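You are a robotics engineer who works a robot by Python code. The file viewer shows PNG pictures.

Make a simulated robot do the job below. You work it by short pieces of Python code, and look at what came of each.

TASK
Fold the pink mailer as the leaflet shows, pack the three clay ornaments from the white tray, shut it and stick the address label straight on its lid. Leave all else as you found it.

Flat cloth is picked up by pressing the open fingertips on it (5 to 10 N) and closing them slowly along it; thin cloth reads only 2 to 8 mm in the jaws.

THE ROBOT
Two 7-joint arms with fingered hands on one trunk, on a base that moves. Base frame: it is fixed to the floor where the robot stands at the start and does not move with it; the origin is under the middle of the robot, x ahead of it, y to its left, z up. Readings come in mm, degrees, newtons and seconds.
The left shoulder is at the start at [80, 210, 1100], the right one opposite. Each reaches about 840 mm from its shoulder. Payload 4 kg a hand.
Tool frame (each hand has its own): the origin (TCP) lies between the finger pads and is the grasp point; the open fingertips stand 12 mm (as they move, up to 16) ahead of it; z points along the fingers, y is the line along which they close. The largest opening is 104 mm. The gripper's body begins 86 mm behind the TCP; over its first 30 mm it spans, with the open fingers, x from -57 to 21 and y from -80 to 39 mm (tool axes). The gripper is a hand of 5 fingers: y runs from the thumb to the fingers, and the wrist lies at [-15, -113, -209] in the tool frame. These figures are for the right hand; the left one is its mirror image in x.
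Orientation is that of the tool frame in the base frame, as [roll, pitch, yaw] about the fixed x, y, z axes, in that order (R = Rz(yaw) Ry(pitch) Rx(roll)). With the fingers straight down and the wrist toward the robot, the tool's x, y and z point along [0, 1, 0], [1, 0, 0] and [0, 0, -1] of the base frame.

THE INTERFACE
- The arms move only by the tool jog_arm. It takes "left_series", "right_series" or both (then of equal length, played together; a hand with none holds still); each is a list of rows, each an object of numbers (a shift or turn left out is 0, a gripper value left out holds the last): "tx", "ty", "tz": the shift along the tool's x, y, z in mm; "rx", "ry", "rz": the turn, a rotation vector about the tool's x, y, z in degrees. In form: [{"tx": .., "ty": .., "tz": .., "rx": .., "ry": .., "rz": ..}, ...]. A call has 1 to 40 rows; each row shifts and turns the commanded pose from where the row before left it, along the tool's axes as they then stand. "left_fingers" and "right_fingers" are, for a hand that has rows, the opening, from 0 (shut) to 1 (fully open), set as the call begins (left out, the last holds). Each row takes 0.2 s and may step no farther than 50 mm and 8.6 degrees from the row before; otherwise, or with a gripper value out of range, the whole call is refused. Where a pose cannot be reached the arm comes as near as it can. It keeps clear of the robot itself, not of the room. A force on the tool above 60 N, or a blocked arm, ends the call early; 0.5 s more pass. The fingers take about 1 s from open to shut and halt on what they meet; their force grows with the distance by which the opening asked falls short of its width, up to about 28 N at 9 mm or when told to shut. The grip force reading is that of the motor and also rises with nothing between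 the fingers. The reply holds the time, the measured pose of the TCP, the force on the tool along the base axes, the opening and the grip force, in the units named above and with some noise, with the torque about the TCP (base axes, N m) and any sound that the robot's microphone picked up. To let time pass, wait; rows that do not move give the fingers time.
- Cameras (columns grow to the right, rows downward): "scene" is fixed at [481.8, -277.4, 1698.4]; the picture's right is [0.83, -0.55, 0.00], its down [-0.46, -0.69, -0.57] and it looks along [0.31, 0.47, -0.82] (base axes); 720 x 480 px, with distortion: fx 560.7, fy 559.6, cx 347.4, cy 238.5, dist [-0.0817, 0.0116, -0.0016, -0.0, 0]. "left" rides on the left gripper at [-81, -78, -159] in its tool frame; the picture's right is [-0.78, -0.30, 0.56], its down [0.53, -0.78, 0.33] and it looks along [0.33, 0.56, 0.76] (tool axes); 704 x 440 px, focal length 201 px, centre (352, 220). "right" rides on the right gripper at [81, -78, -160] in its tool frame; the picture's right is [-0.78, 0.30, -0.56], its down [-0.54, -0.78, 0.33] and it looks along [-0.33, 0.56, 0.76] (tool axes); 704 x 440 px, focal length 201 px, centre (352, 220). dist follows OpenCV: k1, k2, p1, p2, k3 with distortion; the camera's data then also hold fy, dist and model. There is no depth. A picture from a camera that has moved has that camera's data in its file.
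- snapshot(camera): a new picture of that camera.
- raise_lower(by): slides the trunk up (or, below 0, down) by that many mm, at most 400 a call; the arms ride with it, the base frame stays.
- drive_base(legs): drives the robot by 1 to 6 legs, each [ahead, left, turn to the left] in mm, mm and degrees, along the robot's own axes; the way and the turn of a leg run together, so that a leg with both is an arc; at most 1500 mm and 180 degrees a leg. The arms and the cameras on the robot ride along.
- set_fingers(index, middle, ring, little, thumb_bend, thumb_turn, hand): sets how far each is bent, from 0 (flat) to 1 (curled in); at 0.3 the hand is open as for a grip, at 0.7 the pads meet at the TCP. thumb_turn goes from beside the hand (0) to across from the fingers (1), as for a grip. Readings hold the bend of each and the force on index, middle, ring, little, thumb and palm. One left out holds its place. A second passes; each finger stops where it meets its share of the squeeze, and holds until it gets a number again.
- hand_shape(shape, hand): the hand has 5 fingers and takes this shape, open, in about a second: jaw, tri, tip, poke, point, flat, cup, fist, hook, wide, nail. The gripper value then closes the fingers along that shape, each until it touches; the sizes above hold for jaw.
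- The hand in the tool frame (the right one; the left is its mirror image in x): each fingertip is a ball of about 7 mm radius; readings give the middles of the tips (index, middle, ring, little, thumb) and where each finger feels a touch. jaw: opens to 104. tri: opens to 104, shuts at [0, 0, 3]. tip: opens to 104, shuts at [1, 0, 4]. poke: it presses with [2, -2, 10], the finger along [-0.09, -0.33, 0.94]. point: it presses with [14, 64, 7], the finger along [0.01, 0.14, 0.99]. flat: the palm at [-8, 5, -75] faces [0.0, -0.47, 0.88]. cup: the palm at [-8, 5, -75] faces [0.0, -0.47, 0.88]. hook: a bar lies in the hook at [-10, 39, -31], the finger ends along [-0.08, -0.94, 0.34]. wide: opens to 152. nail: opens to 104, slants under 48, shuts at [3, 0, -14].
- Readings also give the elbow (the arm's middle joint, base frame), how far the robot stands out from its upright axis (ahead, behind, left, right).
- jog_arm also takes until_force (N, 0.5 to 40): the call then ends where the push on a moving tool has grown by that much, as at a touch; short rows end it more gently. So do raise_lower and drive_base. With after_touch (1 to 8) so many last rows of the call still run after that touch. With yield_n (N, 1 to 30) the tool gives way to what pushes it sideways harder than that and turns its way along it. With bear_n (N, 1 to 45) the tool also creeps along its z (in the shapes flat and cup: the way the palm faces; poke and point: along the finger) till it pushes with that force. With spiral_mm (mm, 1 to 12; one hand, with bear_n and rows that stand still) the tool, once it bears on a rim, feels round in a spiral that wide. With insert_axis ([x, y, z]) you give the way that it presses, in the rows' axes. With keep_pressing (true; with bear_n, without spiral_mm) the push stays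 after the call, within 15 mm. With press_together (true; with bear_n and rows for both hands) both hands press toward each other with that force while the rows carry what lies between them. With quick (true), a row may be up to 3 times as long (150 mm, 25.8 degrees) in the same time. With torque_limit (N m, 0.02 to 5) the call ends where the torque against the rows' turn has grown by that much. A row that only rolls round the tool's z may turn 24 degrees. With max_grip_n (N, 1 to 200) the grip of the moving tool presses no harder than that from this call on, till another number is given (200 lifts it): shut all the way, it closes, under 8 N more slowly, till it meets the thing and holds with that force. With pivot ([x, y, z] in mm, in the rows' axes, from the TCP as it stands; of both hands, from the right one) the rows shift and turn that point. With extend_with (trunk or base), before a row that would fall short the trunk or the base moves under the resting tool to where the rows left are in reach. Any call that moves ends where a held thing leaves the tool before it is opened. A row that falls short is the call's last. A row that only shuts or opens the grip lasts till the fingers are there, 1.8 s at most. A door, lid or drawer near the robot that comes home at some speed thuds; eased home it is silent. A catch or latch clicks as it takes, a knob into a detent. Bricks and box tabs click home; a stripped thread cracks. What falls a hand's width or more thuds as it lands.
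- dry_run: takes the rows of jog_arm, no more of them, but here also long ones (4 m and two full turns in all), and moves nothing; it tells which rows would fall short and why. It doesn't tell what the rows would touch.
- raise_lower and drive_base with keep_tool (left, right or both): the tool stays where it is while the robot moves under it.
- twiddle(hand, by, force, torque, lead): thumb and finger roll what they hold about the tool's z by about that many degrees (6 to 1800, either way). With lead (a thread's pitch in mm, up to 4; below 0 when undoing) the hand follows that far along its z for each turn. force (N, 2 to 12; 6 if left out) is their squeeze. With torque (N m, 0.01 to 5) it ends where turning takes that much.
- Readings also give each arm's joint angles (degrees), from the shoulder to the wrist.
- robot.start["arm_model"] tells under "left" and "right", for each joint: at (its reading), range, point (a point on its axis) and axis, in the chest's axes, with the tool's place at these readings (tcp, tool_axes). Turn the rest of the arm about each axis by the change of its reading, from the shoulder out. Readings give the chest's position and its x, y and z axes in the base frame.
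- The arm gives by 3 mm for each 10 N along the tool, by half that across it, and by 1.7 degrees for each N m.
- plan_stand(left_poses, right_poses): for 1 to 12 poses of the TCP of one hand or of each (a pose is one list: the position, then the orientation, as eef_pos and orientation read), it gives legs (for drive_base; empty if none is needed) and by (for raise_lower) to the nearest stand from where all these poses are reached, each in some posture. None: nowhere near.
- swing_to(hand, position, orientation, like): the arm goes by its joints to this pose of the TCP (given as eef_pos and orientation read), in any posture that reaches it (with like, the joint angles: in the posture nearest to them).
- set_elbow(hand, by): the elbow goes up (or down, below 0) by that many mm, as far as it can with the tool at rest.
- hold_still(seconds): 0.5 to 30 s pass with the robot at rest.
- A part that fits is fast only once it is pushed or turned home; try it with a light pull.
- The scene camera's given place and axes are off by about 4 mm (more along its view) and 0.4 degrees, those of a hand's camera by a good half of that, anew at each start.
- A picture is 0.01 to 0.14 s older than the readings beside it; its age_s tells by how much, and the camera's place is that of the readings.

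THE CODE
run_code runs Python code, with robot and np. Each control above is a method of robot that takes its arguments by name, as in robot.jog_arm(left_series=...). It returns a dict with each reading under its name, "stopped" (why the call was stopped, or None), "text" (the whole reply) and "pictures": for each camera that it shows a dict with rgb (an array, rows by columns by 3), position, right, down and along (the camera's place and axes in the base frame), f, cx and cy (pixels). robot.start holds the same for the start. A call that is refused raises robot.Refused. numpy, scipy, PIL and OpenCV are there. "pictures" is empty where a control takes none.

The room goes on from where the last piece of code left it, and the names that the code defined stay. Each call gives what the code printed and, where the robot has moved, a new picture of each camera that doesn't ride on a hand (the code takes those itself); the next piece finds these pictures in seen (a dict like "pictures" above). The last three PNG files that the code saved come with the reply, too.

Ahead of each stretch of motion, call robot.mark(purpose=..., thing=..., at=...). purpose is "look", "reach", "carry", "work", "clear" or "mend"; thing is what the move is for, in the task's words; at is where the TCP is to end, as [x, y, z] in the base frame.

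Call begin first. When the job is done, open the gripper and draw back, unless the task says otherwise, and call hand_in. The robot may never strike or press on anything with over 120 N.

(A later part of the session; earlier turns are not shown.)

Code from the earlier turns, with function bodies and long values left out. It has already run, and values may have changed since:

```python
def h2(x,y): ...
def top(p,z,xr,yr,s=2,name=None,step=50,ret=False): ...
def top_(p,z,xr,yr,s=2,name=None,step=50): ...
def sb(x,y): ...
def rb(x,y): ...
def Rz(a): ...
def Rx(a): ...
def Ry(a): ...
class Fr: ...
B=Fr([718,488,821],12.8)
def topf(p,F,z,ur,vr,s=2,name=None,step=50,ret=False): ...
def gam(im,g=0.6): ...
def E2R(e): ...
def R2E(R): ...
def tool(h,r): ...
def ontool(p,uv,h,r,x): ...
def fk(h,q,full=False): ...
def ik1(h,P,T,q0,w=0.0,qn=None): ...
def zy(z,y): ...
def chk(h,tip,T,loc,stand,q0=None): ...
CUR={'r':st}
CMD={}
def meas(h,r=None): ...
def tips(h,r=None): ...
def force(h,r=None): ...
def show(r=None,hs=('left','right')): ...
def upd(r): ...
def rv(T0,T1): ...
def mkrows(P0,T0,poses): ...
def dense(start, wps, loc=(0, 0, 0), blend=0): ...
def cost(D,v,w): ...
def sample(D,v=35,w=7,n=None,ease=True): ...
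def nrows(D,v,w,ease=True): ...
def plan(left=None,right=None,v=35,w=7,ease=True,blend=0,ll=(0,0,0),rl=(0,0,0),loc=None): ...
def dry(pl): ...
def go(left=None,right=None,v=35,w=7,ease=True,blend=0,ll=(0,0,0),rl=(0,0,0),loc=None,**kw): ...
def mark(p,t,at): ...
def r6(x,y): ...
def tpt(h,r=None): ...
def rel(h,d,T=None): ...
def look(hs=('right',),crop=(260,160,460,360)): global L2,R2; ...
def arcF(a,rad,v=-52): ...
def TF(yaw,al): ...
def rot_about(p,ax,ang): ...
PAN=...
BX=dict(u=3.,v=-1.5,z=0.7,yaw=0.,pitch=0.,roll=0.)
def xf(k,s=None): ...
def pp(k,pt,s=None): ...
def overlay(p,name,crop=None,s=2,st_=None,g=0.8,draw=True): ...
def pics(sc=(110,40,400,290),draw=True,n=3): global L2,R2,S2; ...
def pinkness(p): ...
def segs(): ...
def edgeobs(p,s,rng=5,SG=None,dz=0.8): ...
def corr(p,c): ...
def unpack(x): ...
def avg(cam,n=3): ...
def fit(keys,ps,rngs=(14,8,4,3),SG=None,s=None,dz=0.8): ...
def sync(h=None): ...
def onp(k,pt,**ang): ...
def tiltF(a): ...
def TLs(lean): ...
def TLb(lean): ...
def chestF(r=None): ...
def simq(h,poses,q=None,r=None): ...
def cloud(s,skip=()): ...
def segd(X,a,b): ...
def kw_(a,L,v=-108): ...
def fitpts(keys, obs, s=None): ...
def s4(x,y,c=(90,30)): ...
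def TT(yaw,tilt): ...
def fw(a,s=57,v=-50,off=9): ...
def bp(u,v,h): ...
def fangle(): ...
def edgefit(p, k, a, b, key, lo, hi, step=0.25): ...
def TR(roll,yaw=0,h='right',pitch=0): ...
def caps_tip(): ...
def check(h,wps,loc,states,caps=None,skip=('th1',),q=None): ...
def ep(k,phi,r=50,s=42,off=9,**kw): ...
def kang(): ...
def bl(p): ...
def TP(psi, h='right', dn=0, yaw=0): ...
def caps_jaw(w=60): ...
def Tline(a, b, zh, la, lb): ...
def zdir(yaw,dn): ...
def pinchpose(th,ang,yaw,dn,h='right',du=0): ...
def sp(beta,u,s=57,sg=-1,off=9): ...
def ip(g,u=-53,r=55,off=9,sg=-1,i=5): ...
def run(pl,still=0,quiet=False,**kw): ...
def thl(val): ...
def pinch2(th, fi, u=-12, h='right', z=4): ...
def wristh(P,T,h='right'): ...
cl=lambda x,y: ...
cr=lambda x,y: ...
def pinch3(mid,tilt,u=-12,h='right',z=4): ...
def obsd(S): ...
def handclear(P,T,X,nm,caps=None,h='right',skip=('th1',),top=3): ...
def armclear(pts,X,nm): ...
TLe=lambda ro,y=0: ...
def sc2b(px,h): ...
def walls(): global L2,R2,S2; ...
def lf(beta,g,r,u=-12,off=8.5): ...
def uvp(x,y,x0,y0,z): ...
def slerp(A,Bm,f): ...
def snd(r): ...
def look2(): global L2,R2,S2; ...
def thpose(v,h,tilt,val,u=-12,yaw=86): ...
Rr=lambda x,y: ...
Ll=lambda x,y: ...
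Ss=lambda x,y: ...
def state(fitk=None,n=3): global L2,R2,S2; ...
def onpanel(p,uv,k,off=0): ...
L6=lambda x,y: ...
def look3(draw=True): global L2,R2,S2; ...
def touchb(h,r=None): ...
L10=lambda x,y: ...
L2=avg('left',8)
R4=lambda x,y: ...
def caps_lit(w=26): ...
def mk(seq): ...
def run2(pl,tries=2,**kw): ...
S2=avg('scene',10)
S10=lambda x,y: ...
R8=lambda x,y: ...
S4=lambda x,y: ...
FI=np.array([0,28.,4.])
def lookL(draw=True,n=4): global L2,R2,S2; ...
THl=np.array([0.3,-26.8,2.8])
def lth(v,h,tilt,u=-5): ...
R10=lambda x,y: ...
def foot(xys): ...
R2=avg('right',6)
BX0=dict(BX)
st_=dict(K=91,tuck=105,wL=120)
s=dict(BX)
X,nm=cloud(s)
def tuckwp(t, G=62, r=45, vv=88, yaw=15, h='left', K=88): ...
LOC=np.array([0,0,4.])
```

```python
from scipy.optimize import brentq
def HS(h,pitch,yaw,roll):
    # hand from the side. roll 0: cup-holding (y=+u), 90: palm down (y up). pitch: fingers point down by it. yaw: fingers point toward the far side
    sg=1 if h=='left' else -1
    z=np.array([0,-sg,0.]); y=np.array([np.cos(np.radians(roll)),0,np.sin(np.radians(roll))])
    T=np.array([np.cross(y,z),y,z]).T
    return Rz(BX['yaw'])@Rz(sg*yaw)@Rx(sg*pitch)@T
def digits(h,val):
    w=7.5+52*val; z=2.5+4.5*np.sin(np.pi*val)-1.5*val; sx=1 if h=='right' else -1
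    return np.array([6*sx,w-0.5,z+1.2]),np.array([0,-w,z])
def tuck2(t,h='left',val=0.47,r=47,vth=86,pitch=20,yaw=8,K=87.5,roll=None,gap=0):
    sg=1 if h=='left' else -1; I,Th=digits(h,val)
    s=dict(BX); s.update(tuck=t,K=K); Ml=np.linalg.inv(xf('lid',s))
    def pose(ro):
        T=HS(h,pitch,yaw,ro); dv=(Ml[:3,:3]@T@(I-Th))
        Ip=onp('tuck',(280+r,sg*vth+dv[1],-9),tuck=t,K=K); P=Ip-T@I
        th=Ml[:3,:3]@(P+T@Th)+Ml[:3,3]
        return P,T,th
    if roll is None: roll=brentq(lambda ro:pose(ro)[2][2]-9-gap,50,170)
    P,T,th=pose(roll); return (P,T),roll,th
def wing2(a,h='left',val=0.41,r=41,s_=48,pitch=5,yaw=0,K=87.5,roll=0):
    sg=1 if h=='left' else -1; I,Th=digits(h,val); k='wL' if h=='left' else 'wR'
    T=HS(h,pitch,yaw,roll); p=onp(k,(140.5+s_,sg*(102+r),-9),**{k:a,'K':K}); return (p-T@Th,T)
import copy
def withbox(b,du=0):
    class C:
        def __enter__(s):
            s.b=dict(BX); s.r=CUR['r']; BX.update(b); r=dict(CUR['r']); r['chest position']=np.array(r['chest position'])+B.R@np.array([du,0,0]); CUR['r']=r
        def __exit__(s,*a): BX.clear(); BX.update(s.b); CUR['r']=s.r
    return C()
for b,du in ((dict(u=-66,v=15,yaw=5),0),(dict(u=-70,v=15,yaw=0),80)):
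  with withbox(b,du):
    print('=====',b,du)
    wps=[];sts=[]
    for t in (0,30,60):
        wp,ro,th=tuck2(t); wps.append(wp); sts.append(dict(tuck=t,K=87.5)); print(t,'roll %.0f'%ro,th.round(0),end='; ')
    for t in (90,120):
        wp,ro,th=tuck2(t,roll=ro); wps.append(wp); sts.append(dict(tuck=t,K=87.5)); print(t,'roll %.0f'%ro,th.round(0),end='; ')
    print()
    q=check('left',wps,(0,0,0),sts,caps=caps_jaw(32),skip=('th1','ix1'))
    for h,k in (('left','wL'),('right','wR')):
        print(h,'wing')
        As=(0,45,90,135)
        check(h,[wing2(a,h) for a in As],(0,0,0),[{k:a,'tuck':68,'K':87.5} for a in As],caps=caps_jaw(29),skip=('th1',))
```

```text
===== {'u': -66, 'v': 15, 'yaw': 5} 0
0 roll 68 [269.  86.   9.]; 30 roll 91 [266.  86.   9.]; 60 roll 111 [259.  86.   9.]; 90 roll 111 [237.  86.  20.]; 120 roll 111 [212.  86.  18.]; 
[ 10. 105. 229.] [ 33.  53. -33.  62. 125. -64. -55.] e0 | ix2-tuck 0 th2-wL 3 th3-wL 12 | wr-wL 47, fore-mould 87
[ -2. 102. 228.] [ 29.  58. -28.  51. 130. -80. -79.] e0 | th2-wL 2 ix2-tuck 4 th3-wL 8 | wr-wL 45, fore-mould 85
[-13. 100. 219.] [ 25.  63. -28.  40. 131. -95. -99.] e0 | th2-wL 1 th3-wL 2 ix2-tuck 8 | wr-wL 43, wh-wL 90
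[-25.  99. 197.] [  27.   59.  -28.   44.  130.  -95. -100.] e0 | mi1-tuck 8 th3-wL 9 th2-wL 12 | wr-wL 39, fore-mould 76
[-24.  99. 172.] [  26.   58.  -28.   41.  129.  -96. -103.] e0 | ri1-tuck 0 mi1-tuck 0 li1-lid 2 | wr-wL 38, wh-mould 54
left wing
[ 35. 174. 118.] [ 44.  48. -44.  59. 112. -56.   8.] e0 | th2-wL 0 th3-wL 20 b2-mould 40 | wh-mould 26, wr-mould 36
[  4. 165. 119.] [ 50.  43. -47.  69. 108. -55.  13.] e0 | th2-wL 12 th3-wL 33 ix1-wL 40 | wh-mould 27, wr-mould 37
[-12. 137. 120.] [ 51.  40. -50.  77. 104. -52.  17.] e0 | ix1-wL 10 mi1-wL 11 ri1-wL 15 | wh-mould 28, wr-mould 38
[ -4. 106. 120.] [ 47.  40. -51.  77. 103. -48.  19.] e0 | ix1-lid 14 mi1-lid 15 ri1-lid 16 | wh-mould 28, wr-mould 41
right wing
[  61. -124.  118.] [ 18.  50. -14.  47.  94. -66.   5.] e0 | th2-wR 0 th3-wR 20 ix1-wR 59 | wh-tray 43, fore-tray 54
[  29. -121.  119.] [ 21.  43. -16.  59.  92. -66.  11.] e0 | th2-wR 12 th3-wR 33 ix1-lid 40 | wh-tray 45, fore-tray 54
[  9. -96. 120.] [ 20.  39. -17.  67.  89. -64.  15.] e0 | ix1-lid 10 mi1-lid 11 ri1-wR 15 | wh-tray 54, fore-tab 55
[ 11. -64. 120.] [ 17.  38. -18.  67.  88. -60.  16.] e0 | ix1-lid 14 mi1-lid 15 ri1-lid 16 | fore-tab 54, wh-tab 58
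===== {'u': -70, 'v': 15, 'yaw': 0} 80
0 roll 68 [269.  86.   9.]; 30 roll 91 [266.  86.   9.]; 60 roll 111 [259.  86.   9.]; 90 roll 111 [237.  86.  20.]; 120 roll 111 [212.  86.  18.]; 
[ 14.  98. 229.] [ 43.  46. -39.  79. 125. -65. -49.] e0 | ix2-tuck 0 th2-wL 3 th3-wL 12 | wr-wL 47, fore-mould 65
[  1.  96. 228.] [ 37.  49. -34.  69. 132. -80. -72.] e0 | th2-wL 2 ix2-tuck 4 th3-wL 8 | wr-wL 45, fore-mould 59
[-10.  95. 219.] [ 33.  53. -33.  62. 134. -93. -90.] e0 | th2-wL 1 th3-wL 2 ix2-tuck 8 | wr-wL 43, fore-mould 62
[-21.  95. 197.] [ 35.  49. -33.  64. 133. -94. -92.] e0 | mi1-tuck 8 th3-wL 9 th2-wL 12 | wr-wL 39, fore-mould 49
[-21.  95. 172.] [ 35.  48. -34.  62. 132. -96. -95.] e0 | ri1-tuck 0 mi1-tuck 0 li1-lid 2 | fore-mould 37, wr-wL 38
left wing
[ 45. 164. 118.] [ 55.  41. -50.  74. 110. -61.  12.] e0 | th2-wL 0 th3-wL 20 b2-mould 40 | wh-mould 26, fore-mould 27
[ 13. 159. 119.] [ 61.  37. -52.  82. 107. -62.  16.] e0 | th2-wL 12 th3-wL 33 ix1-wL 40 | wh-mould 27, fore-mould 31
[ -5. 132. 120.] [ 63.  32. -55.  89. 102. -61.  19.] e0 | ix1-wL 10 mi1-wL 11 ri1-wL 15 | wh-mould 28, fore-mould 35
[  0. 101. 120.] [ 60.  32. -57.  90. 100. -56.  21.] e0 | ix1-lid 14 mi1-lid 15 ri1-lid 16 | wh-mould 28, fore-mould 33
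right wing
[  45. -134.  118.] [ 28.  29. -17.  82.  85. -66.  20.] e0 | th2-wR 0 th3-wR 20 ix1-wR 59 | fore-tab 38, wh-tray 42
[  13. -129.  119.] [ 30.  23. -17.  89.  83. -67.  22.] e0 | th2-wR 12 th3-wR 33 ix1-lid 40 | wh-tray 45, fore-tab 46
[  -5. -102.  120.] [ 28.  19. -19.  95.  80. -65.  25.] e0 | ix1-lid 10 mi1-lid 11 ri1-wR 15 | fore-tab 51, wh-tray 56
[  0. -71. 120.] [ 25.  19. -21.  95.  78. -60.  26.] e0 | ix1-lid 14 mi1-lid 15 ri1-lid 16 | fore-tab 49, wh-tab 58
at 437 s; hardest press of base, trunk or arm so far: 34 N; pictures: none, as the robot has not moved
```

```python
r=CUR['r']; print(np.array(r['right_fingertips']), np.array(r['left_fingertips']))
thR=np.array(r['right_fingertips'][4]); cR=bl(tips('right')[4]); print(cR, touchb('right'), touchb('left'))
NB=dict(u=-68,v=15,yaw=4)
with withbox(NB):
    for yw,tl in ((50,7),(57,7),(65,7),(57,12)):
        print(yw,tl)
        check('right',[(bp(cR[0],cR[1],cR[2]),TT(yw,tl))]*3,thR,[dict(tuck=t,K=87.5) for t in (68,90,120)],caps=caps_jaw(10.5))
```

```text
[[  5.9  11.1   3.8]
 [-11.2  10.2   4.7]
 [-26.6  10.6  -0.2]
 [-43.3  13.3 -12.2]
 [ -0.2 -10.9   2.7]] [[ -7.7   8.6   4.1]
 [ 10.1   5.2   3.1]
 [ 29.3   8.1  -0.8]
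 [ 32.1 -15.1 -49.1]
 [  0.7 -23.    4.3]]
[-14.1 -33.3  10.9] [None, None, None, None, array([-17.4, -34.6,   1.3])] [None, array([  8.8, 104.5,  33.9]), None, array([ 35.1, 111.6,  70.4]), None]
50 7
[-80. -19.  11.] [ 13.  44. -42.  87.  44. -76. -16.] e0 | th1-tab 2 mi1-floor 4 ix1-floor 4 | wr-rR 37, wh-tuck 60
[-80. -19.  11.] [ 13.  44. -42.  87.  44. -76. -16.] e0 | th1-tab 2 mi1-floor 4 ix1-floor 4 | wr-rR 37, wh-tuck 53
[-80. -19.  11.] [ 13.  44. -42.  87.  44. -76. -16.] e0 | th1-tab 2 mi1-floor 4 ix1-floor 4 | wr-tuck 34, wh-tuck 62
57 7
[-80. -19.  11.] [ 13.  45. -41.  84.  51. -77. -24.] e0 | th1-tab 2 ix1-floor 4 mi1-floor 4 | wr-rR 37, wh-tuck 52
[-80. -19.  11.] [ 13.  45. -41.  84.  51. -77. -24.] e0 | th1-tab 2 ix1-floor 4 mi1-floor 4 | wr-tuck 36, wh-tuck 45
[-80. -19.  11.] [ 13.  45. -41.  84.  51. -77. -24.] e0 | th1-tab 2 ix1-floor 4 mi1-floor 4 | wr-tuck 27, wh-tuck 53
65 7
[-80. -19.  11.] [ 13.  48. -41.  79.  57. -79. -33.] e0 | th1-tab 2 ix1-floor 4 mi1-floor 4 | wr-oR 37, wh-tuck 42
[-80. -19.  11.] [ 13.  48. -41.  79.  57. -79. -33.] e0 | th1-tab 2 ix1-floor 4 mi1-floor 4 | wr-tuck 30, wh-tuck 35
[-80. -19.  11.] [ 13.  48. -41.  79.  57. -79. -33.] e0 | th1-tab 2 ix1-floor 4 mi1-floor 4 | wr-tuck 20, wh-tuck 43
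57 12
[-80. -19.  11.] [ 15.  42. -40.  86.  52. -74. -28.] e0 | th1-tab 2 ix1-floor 6 mi1-floor 6 | wr-oR 30, wh-tuck 70
[-80. -19.  11.] [ 15.  42. -40.  86.  52. -74. -28.] e0 | th1-tab 2 ix1-floor 6 mi1-floor 6 | wr-oR 30, wh-tuck 61
[-80. -19.  11.] [ 15.  42. -40.  86.  52. -74. -28.] e0 | th1-tab 2 ix1-floor 6 mi1-floor 6 | wr-oR 30, wh-tuck 66
at 437 s; hardest press of base, trunk or arm so far: 34 N; pictures: none, as the robot has not moved
```

```python
sync('right')
PL,TL_=CMD['left']; PR,TR_=CMD['right']
OB={k:float(BX[k]) for k in ('u','v','yaw')}
def moved(P,T,f):
    a=f*(NB['yaw']-OB['yaw']); c0=np.array([OB['u'],OB['v'],0]); c1=c0+f*(np.array([NB['u'],NB['v'],0])-c0)
    return Rz(a)@(P-c0)+c1,Rz(a)@T
pR=PR+TR_@thR
TRend=TT(62,9)
L=[(PL+[0,0,3.5],TL_)]; R_=[(pR+[0,0,2.0],TR_)]
for f in np.linspace(0,1,7)[1:]:
    L.append(moved(PL+[0,0,3.5],TL_,f)); R_.append(moved(pR+[0,0,2.0],slerp(TR_,TRend,f),f))
# step by step in common time
N=14; pl={'left':[L[0]]*1,'right':[(R_[0][0]-R_[0][1]@thR,R_[0][1])]*1}
for i in range(1,N+1):
    f=0.5-0.5*np.cos(np.pi*i/N)
    pl['left'].append(moved(PL+[0,0,3.5],TL_,f)); p,T=moved(pR+[0,0,2.0],slerp(TR_,TRend,f),f); pl['right'].append((p-T@thR,T))
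dry(pl)
mark('carry','pink mailer, farther onto the table',pl['right'][-1][0])
r=run2(pl,still=1); snd(r)
print(touchb('left'),touchb('right'))
BX.update(NB); print(touchb('left'),touchb('right'))
pics(sc=(60,40,340,280))
```

```text
every row is in reach
left fingertips at the last pose, as now bent (base frame): [[611.0, 574.0, 852.0], [628.0, 582.0, 850.0], [647.0, 585.0, 855.0], [641.0, 613.0, 900.0], [610.0, 606.0, 847.0]]
right fingertips at the last pose, as now bent (base frame): [[643.0, 476.0, 827.0], [659.0, 472.0, 827.0], [675.0, 469.0, 831.0], [691.0, 466.0, 843.0], [645.0, 453.0, 825.0]]
t 440.9 stopped: None | base [123.4, 329.2, 13.0] chest z 1098.7
  TEXT ['left_touch: [-, -, -, [36.0, -8.1, -37.0], [2.3, -18.1, 3.9]]', 'right_touch: [-, -, -, -, [3.3, -13.7, 11.7]]', "left joints allow a turn about the tool's z of: [110.0, -220.0]", "right joints allow a turn about the tool's z of: [120.0, -120.0]", 'hardest press of base, trunk or arm so far: 34 N']
  left P [-78.  117.1  35.8] cmd-P [-0.3 -1.5 -3.4] dang 0.4 F [-1.   0.7  4.8] w 17.0 ff [0.0, 0.0, 0.0, 5.0, 3.3, 0.0] 
     q [38.7, 63.8, -60.1, 71.1, 93.3, -86.1, -62.0] idx [-85.6 109.4  33.7] thumb [-78.4 141.   28.9]
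  right P [-76.1  -8.2  16.6] cmd-P [ 0.2 -0.1 -4.2] dang 0.6 F [-1.8 -0.3 13.2] w 6.1 ff [0.1, 0.0, 0.0, 0.0, 12.9, 0.0] 
     q [13.2, 45.1, -39.1, 82.3, 55.1, -77.7, -31.5] idx [-76.9   4.7  14.6] thumb [-80.1 -17.8  12.2]
[None, None, None, array([91.3, 74.6, 71.8]), array([59.6, 86.6, 29.8])] [None, None, None, None, array([ 11.1, -58. ,   2.9])]
[None, None, None, array([ 33. , 114.8,  71.8]), array([ -0.5, 120.1,  29.8])] [None, None, None, None, array([-18.1, -31.5,   2.9])]
at 441 s; hardest press of base, trunk or arm so far: 34 N; pictures: scene, s.png, l.png, r.png
```

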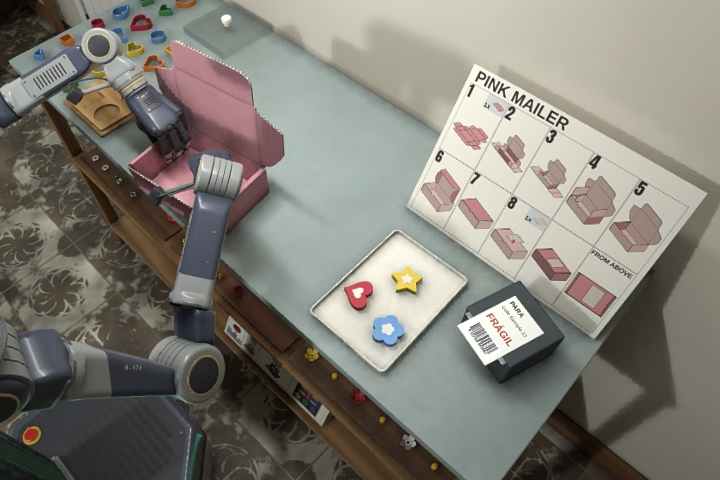

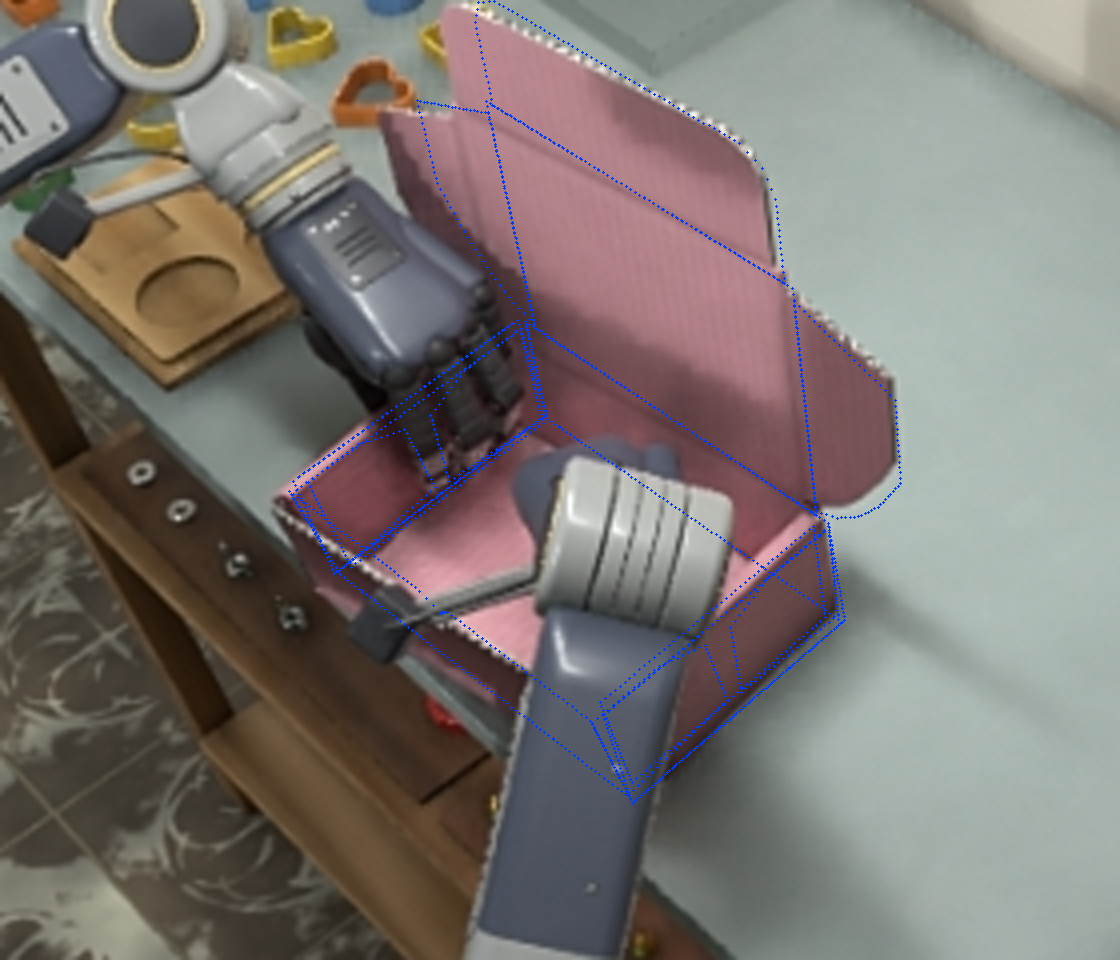

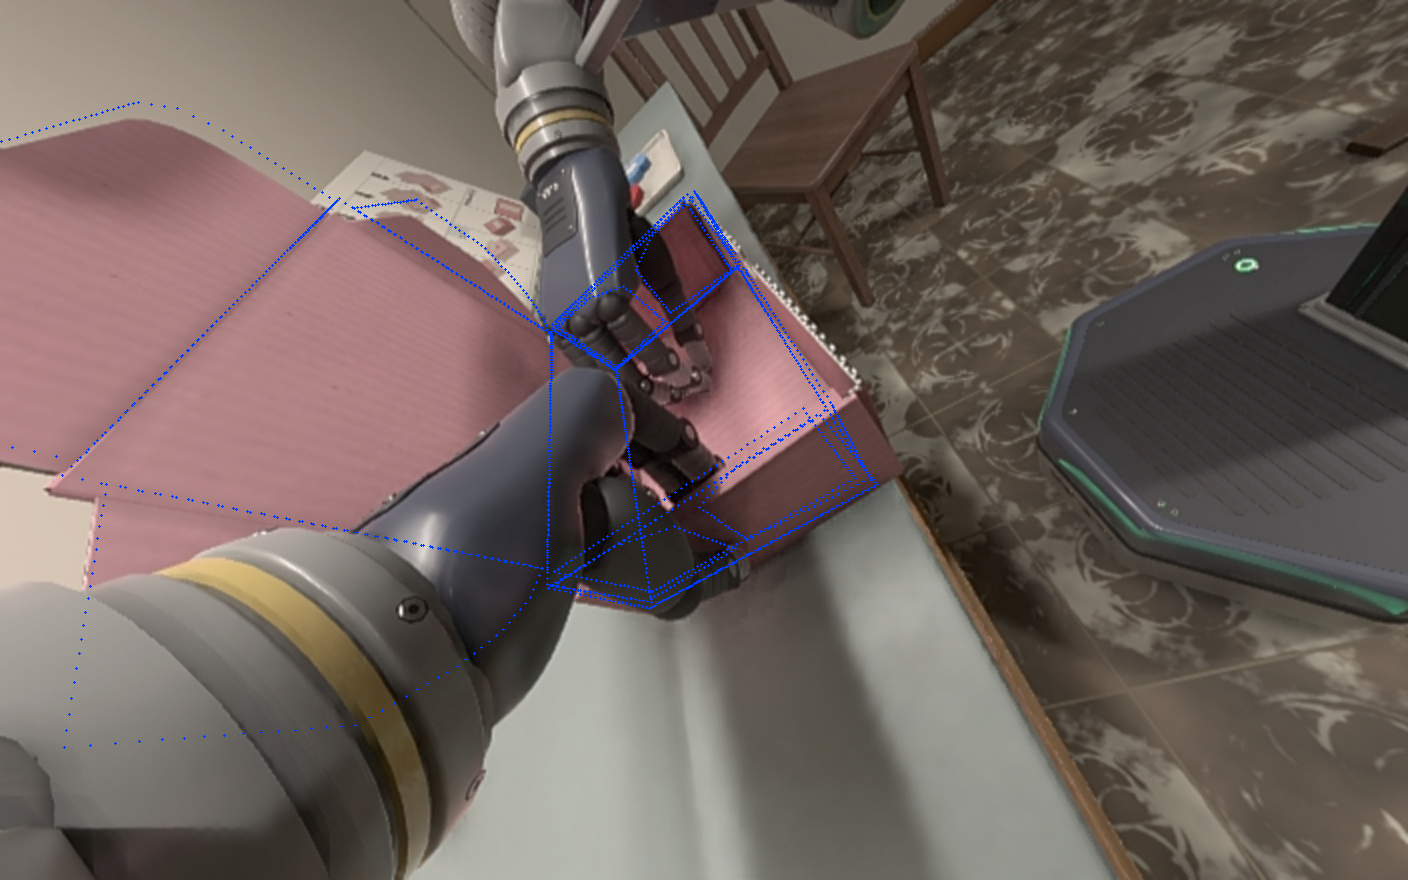

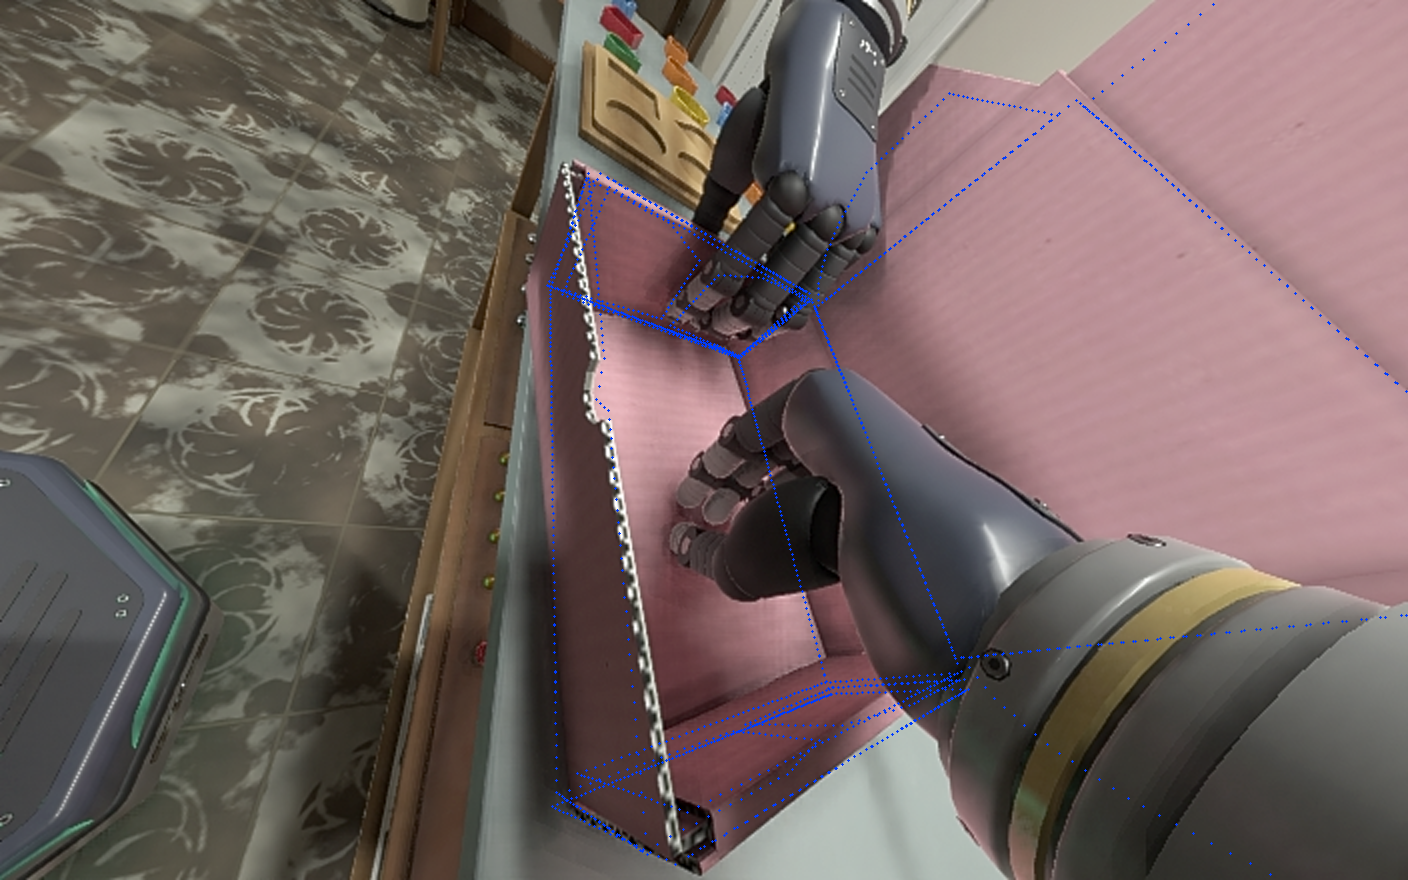

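```python
F2=lambda x,y: uvp(x,y,0,0,2)
obs=[(R2,F2(568,166),'F',[(-140.5,110)]),(R2,F2(677,853),'F',[(-140.5,-110)]),(R2,F2(595,360),'F',[(-140.5,10)]),(R2,F2(605,424),'F',[(-140.5,-10)]),
(R2,F2(1060,72),'lid',[(280,102)]),(R2,F2(932,66),'wL',[(252,162)]),(L2,F2(47,488),'lid',[(280,102)]),(L2,F2(902,470),'floor',[(-72.5,114)]),
(S2,Ss()(381,113) if False else uvp(381,113,60,40,4),'wL',[(252,162)]),(S2,uvp(891,380,60,40,4),'wR',[(252,-162)]),(S2,uvp(276,505,60,40,4),'F',[(-140.5,110)])]
fitpts(['u','v','yaw','F','K'],obs)
print(bp(-73,114,0),bp(-73,-114,0),touchb('left'),touchb('right'))
overlay(S2,'s.png',(60,40,340,280),4,g=1); overlay(L2,'l.png'); overlay(R2,'r.png')
```

```text
fitpts {'u': -73.1, 'v': 17.7, 'yaw': 8.2, 'F': 86.9, 'K': 86.0} res [-1.  -0.8 -0.1  0.8  1.3  1.   0.8 -3.4 -0.6  1.2 -0.9  0.5 -1.7 -1.7 -0.5 -1.   0.4 -1.   0.7 -0.1  0.3  0.2]
[-161.6  120.1    0. ] [-129.1 -105.6    0. ] [None, None, None, array([ 46. , 108.8,  71.8]), array([ 13. , 116.4,  29.8])] [None, None, None, None, array([-15.8, -33.4,   2.9])]
at 441 s; hardest press of base, trunk or arm so far: 34 N; pictures: s.png, l.png, r.png
```

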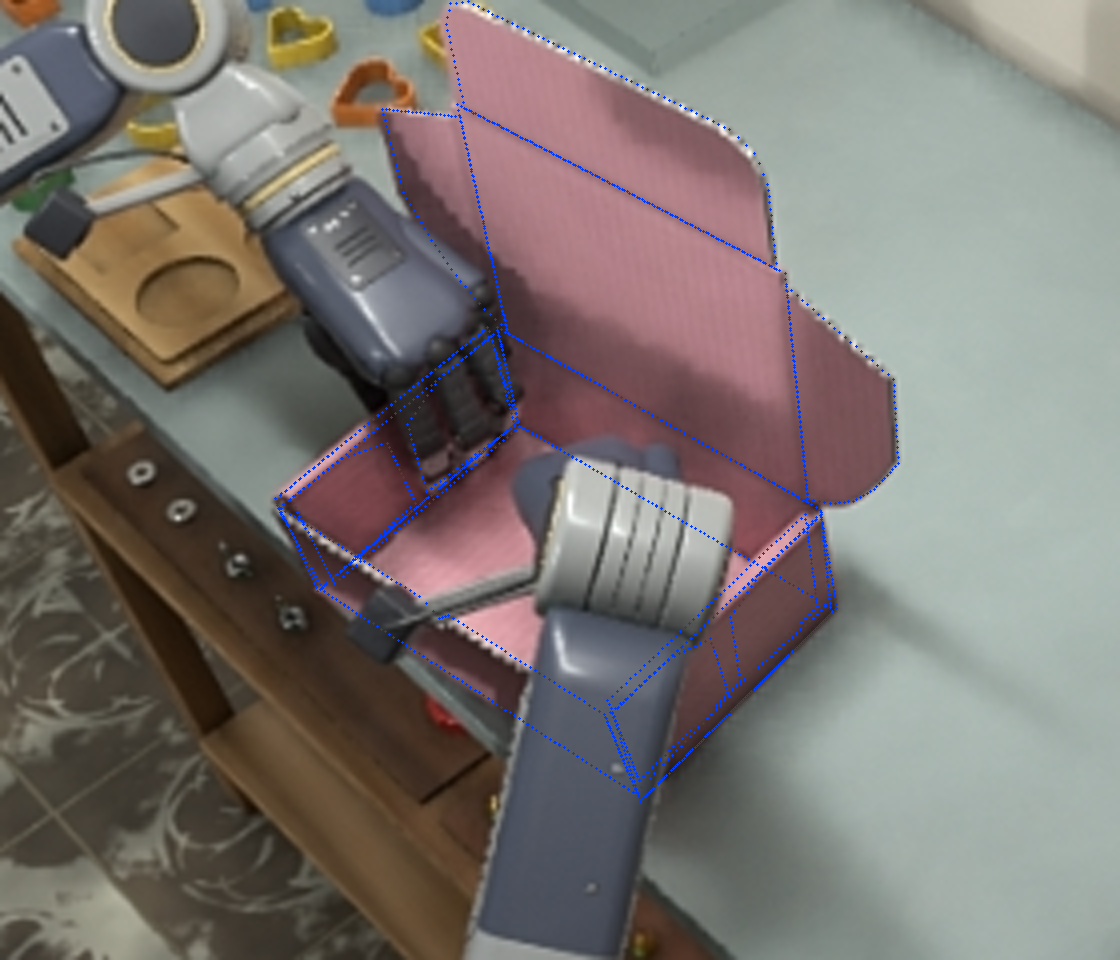

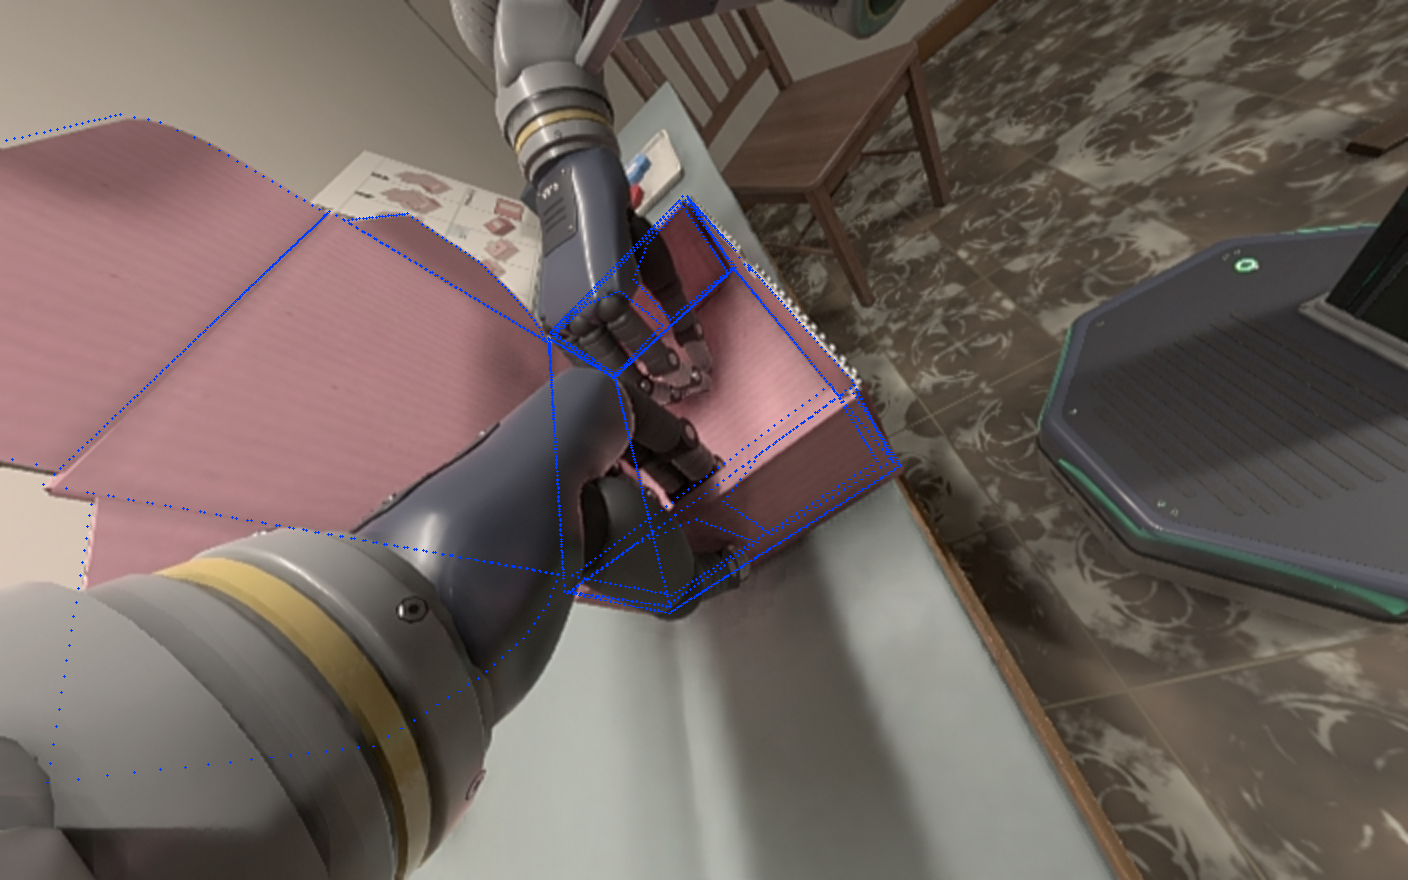

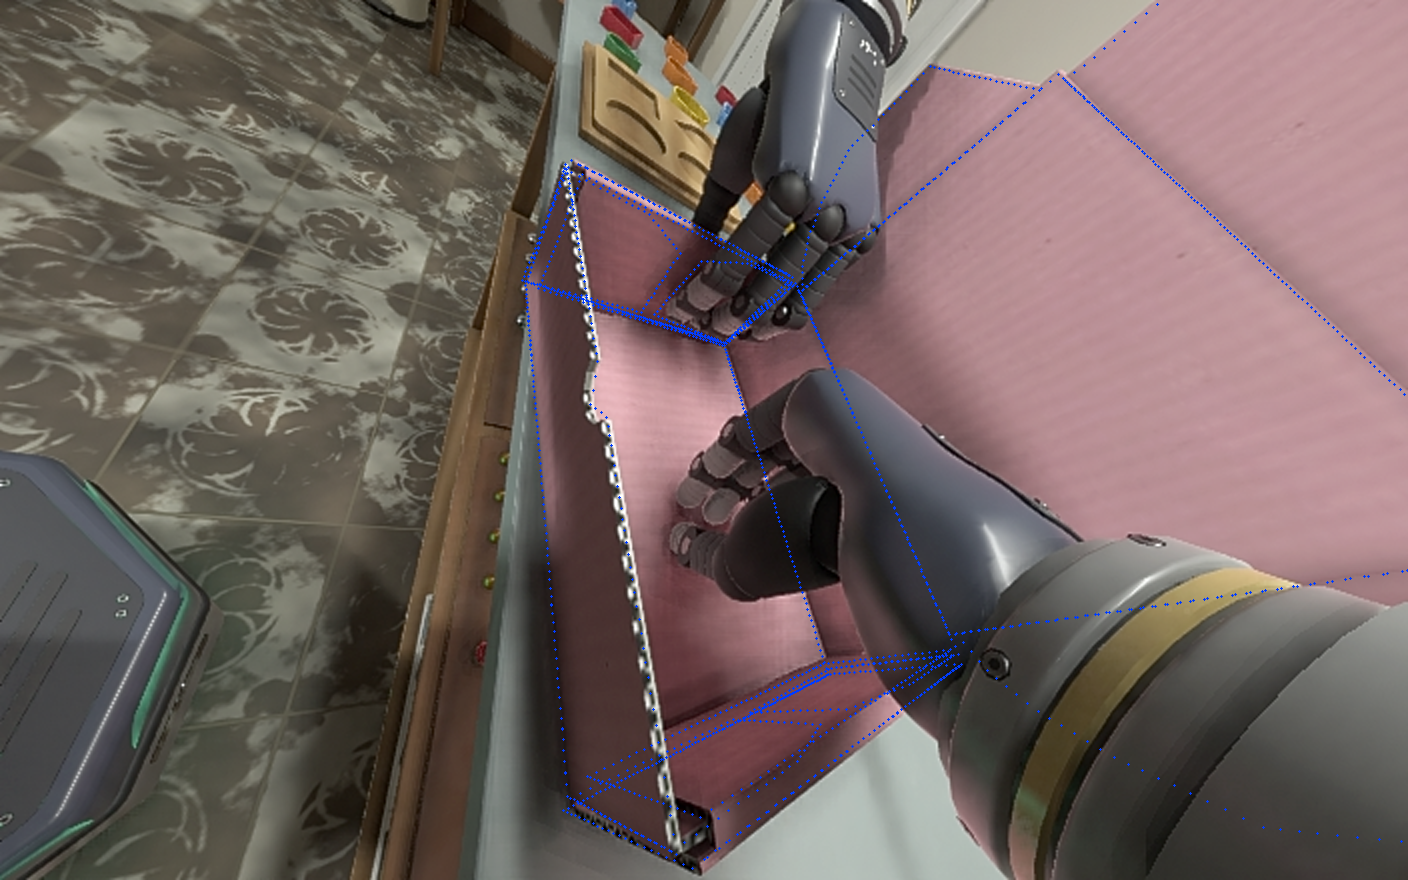

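```python
def capsW(h,P,T,caps):
    M=np.array([1 if h=='right' else -1,1,1.]); return [(n,P+T@(np.array(a)*M),P+T@(np.array(b)*M),rad) for n,a,b,rad in caps]
def camcap(h,P,T):
    sx=1 if h=='right' else -1
    return [('cam',P+T@np.array([81*sx,-78,-160.]),P+T@np.array([81*sx,-78,-161.]),20),('rod',P+T@np.array([81*sx,-78,-160.]),P+T@np.array([0,-100,-200.]),8)]
def armcaps(pts): return [('up',pts[1],pts[3],50),('fore',pts[3],pts[5],48),('wr',pts[5],pts[6],50)]
def pathcheck(h,wps,caps,st_=None,start=None,q=None,skip=(),other=None,ocaps=None,loc=(0,0,0),blend=0,n=10,step=6):
    s=dict(BX); s.update(st_ or {}); X,nm=cloud(s)
    D=dense(start or CMD[h],wps,loc,blend); D=D[::step]+[D[-1]]; res=simq(h,D,q)
    g='left' if h=='right' else 'right'; oP=other or meas(g)
    OC=capsW(g,*oP,ocaps or caps_jaw(11))+camcap(g,*oP)
    if other is None: OC+=armcaps(simq(g,[oP])[-1][2])
    rows=[]
    for (P,T),(q,e,pts) in zip(D,res):
        o=[]
        for nme,a,b,rad in capsW(h,P,T,caps)+camcap(h,P,T)+armcaps(pts):
            if nme not in skip:
                d=segd(X,a,b)-rad; i=d.argmin(); o.append((d[i],nme,nm[i]))
            L_=np.linspace(a,b,6); d,k=obsd(L_); o.append((d-rad,nme,k))
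            for n2,a2,b2,r2 in OC: o.append((segd(L_,a2,b2).min()-rad-r2,nme,'other '+n2))
        rows.append((min(o),P,q,e))
    for ch in np.array_split(np.arange(len(rows)),min(n,len(rows))):
        j=min(ch,key=lambda i:rows[i][0][0]); m,P,q,e=rows[j]
        print(P.round(0),q.round(0),'e%.0f'%max(rows[i][3] for i in ch),'%s-%s %.0f'%(m[1],m[2],m[0]))
    return res[-1][0]
BX['K']=86.3
def tuckpre(roll=54,h='left',val=0.47,K=86.3):
    (P,T),ro,th=tuck2(0,h,val=val,K=K); I,Th=digits(h,val); mid=P+T@(I+Th)/2
    T2=HS(h,20,8,roll); return mid-T2@(I+Th)/2,T2
ev=Rz(BX['yaw'])@np.array([0,1,0.]); eu=Rz(BX['yaw'])@np.array([1,0,0.]); ez=np.array([0,0,1.])
Pp,Tp=tuckpre()
P0,T0=CMD['left']; up1=(P0+ez*66-eu*14+ev*2,T0)
print('rise'); pathcheck('left',[up1],caps_lit(22),n=4)
W=[(Pp+ev*62-eu*62+ez*0,Tp),(Pp+ev*58-eu*3,Tp),(Pp,Tp)]
print('to tuck'); q=pathcheck('left',W,caps_jaw(32),start=up1,blend=14,n=16)
print('open jaw at up1'); pathcheck('left',[(up1[0]+ez,up1[1])],caps_jaw(60),start=up1,n=1)
```

```text
rise
[-78. 116.  32.] [ 38.  63. -60.  70.  93. -86. -63.] e0 li1-rL -6
[-83. 116.  56.] [ 39.  65. -59.  72.  95. -87. -60.] e0 th1-oL -0
[-88. 116.  79.] [ 39.  67. -58.  74.  96. -89. -57.] e0 th1-rL -0
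[-91. 116.  91.] [ 39.  68. -57.  74.  97. -90. -56.] e0 th1-rL 5
to tuck
[-92. 116.  98.] [ 39.  69. -57.  75.  97. -90. -55.] e0 th1-rL 16
[-89. 123. 118.] [ 42.  66. -52.  75. 101. -88. -52.] e0 kn-lid 24
[-86. 130. 135.] [ 45.  63. -49.  75. 105. -86. -50.] e0 li3-wL 19
[-83. 135. 148.] [ 47.  60. -47.  76. 107. -84. -47.] e0 li3-wL 15
[-81. 140. 162.] [ 48.  57. -45.  77. 109. -81. -44.] e0 li2-wL 12
[-78. 145. 175.] [ 50.  54. -43.  78. 110. -78. -42.] e0 li1-wL 11
[-77. 148. 182.] [ 50.  53. -42.  79. 111. -76. -40.] e0 li1-wL 10
[-75. 152. 192.] [ 51.  50. -41.  81. 112. -73. -38.] e0 li1-wL 13
[-72. 157. 205.] [ 52.  47. -40.  83. 113. -69. -34.] e0 li1-wL 23
[-70. 162. 218.] [ 53.  43. -38.  86. 113. -64. -30.] e0 ri1-wL 33
[-44. 167. 228.] [ 50.  44. -37.  82. 114. -60. -30.] e0 mi1-tuck 30
[-20. 169. 228.] [ 47.  47. -36.  77. 116. -59. -33.] e0 ix1-tuck 22
[ -9. 162. 228.] [ 45.  48. -36.  74. 116. -58. -34.] e0 th1-wL 13
[ -4. 146. 228.] [ 43.  48. -36.  75. 116. -56. -34.] e0 ix1-tuck 8
[ -3. 140. 228.] [ 43.  48. -37.  75. 115. -55. -34.] e0 ix1-tuck 7
[  2. 113. 228.] [ 40.  48. -38.  77. 114. -51. -33.] e0 ix2-tuck 7
open jaw at up1
[-92. 116.  99.] [ 39.  69. -57.  75.  97. -90. -55.] e0 mi1-other kn 29
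at 441 s; hardest press of base, trunk or arm so far: 34 N; pictures: none, as the robot has not moved
```

```python
def hold(h,n,rows=4):
    T=CMD[h][1]; r=upd(robot.jog_arm(**{h+'_series':[{}]*rows},bear_n=n,keep_pressing=True,insert_axis=[float(x) for x in T.T@np.array([0,0,-1.])])); sync(h); print('hold',h,force(h),r['stopped']); return r
mark('work','pink mailer, hold it down',meas('right')[0])
hold('right',25)
mark('clear','left wall of the mailer',up1[0])
r=upd(robot.set_fingers(index=0.6,middle=0.6,ring=0.6,thumb_bend=0.54,hand='left')); print(r['left_finger forces'],r['stopped']); snd(r)
r=run2(plan(left=[up1],v=22)); snd(r)
mark('reach','tuck flap of the mailer',Pp)
r=upd(robot.hand_shape(shape='jaw',hand='left')); snd(r)
W=[(bp(-28,150,150),slerp(T0,Tp,0.42)),(Pp+ev*64-eu*66,Tp),(Pp+ev*60-eu*3,Tp),(Pp+ev*48,Tp)]
r=run2(plan(left=W,v=32,w=7.5,blend=18),left_fingers=0.47); snd(r)
pics(sc=(60,20,340,260))
```

```text
hold right [-3.7 -4.2 27.2] None
[0.0, 0.1, 0.0, 4.1, 0.0, 0.0] None
t 445.3 stopped: None | base [123.4, 329.1, 13.0] chest z 1098.4
  TEXT ['right_still pressing with: 25', 'right_touch: [-, -, -, -, [3.6, -12.3, 11.0]]', "left joints allow a turn about the tool's z of: [110.0, -230.0]", 'hardest press of base, trunk or arm so far: 34 N']
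  left P [-89.6 115.4  98.1] cmd-P [-2.9  0.2  0.3] dang 0.2 F [-0.8  0.2  0.2] w 34.1 ff [0.1, 0.0, 0.1, 0.1, 0.1, 0.0] 
     q [38.9, 69.5, -56.6, 74.9, 97.1, -90.6, -54.5] idx [-94.   94.5  96.3] thumb [-91.9 144.3  91.9]
t 449.5 stopped: None | base [123.4, 329.2, 13.0] chest z 1098.9
  TEXT ['right_still pressing with: 25', 'right_touch: [-, -, -, -, [4.0, -13.6, 12.2]]', "left joints allow a turn about the tool's z of: [70.0, -180.0]", 'hardest press of base, trunk or arm so far: 34 N']
  left P [ -2.1 161.5 228.6] cmd-P [-2.7 -0.8 -0.8] dang 0.2 F [-0.3  0.1 -0.6] w 48.9 ff [0.1, 0.0, 0.0, 0.1, 0.1, 0.1] 
     q [44.7, 49.2, -36.2, 73.6, 117.0, -58.0, -34.3] idx [ 14.9 151.8 254.5] thumb [-22.5 161.7 203.1]
at 450 s; hardest press of base, trunk or arm so far: 34 N; pictures: scene, s.png, l.png, r.png
```

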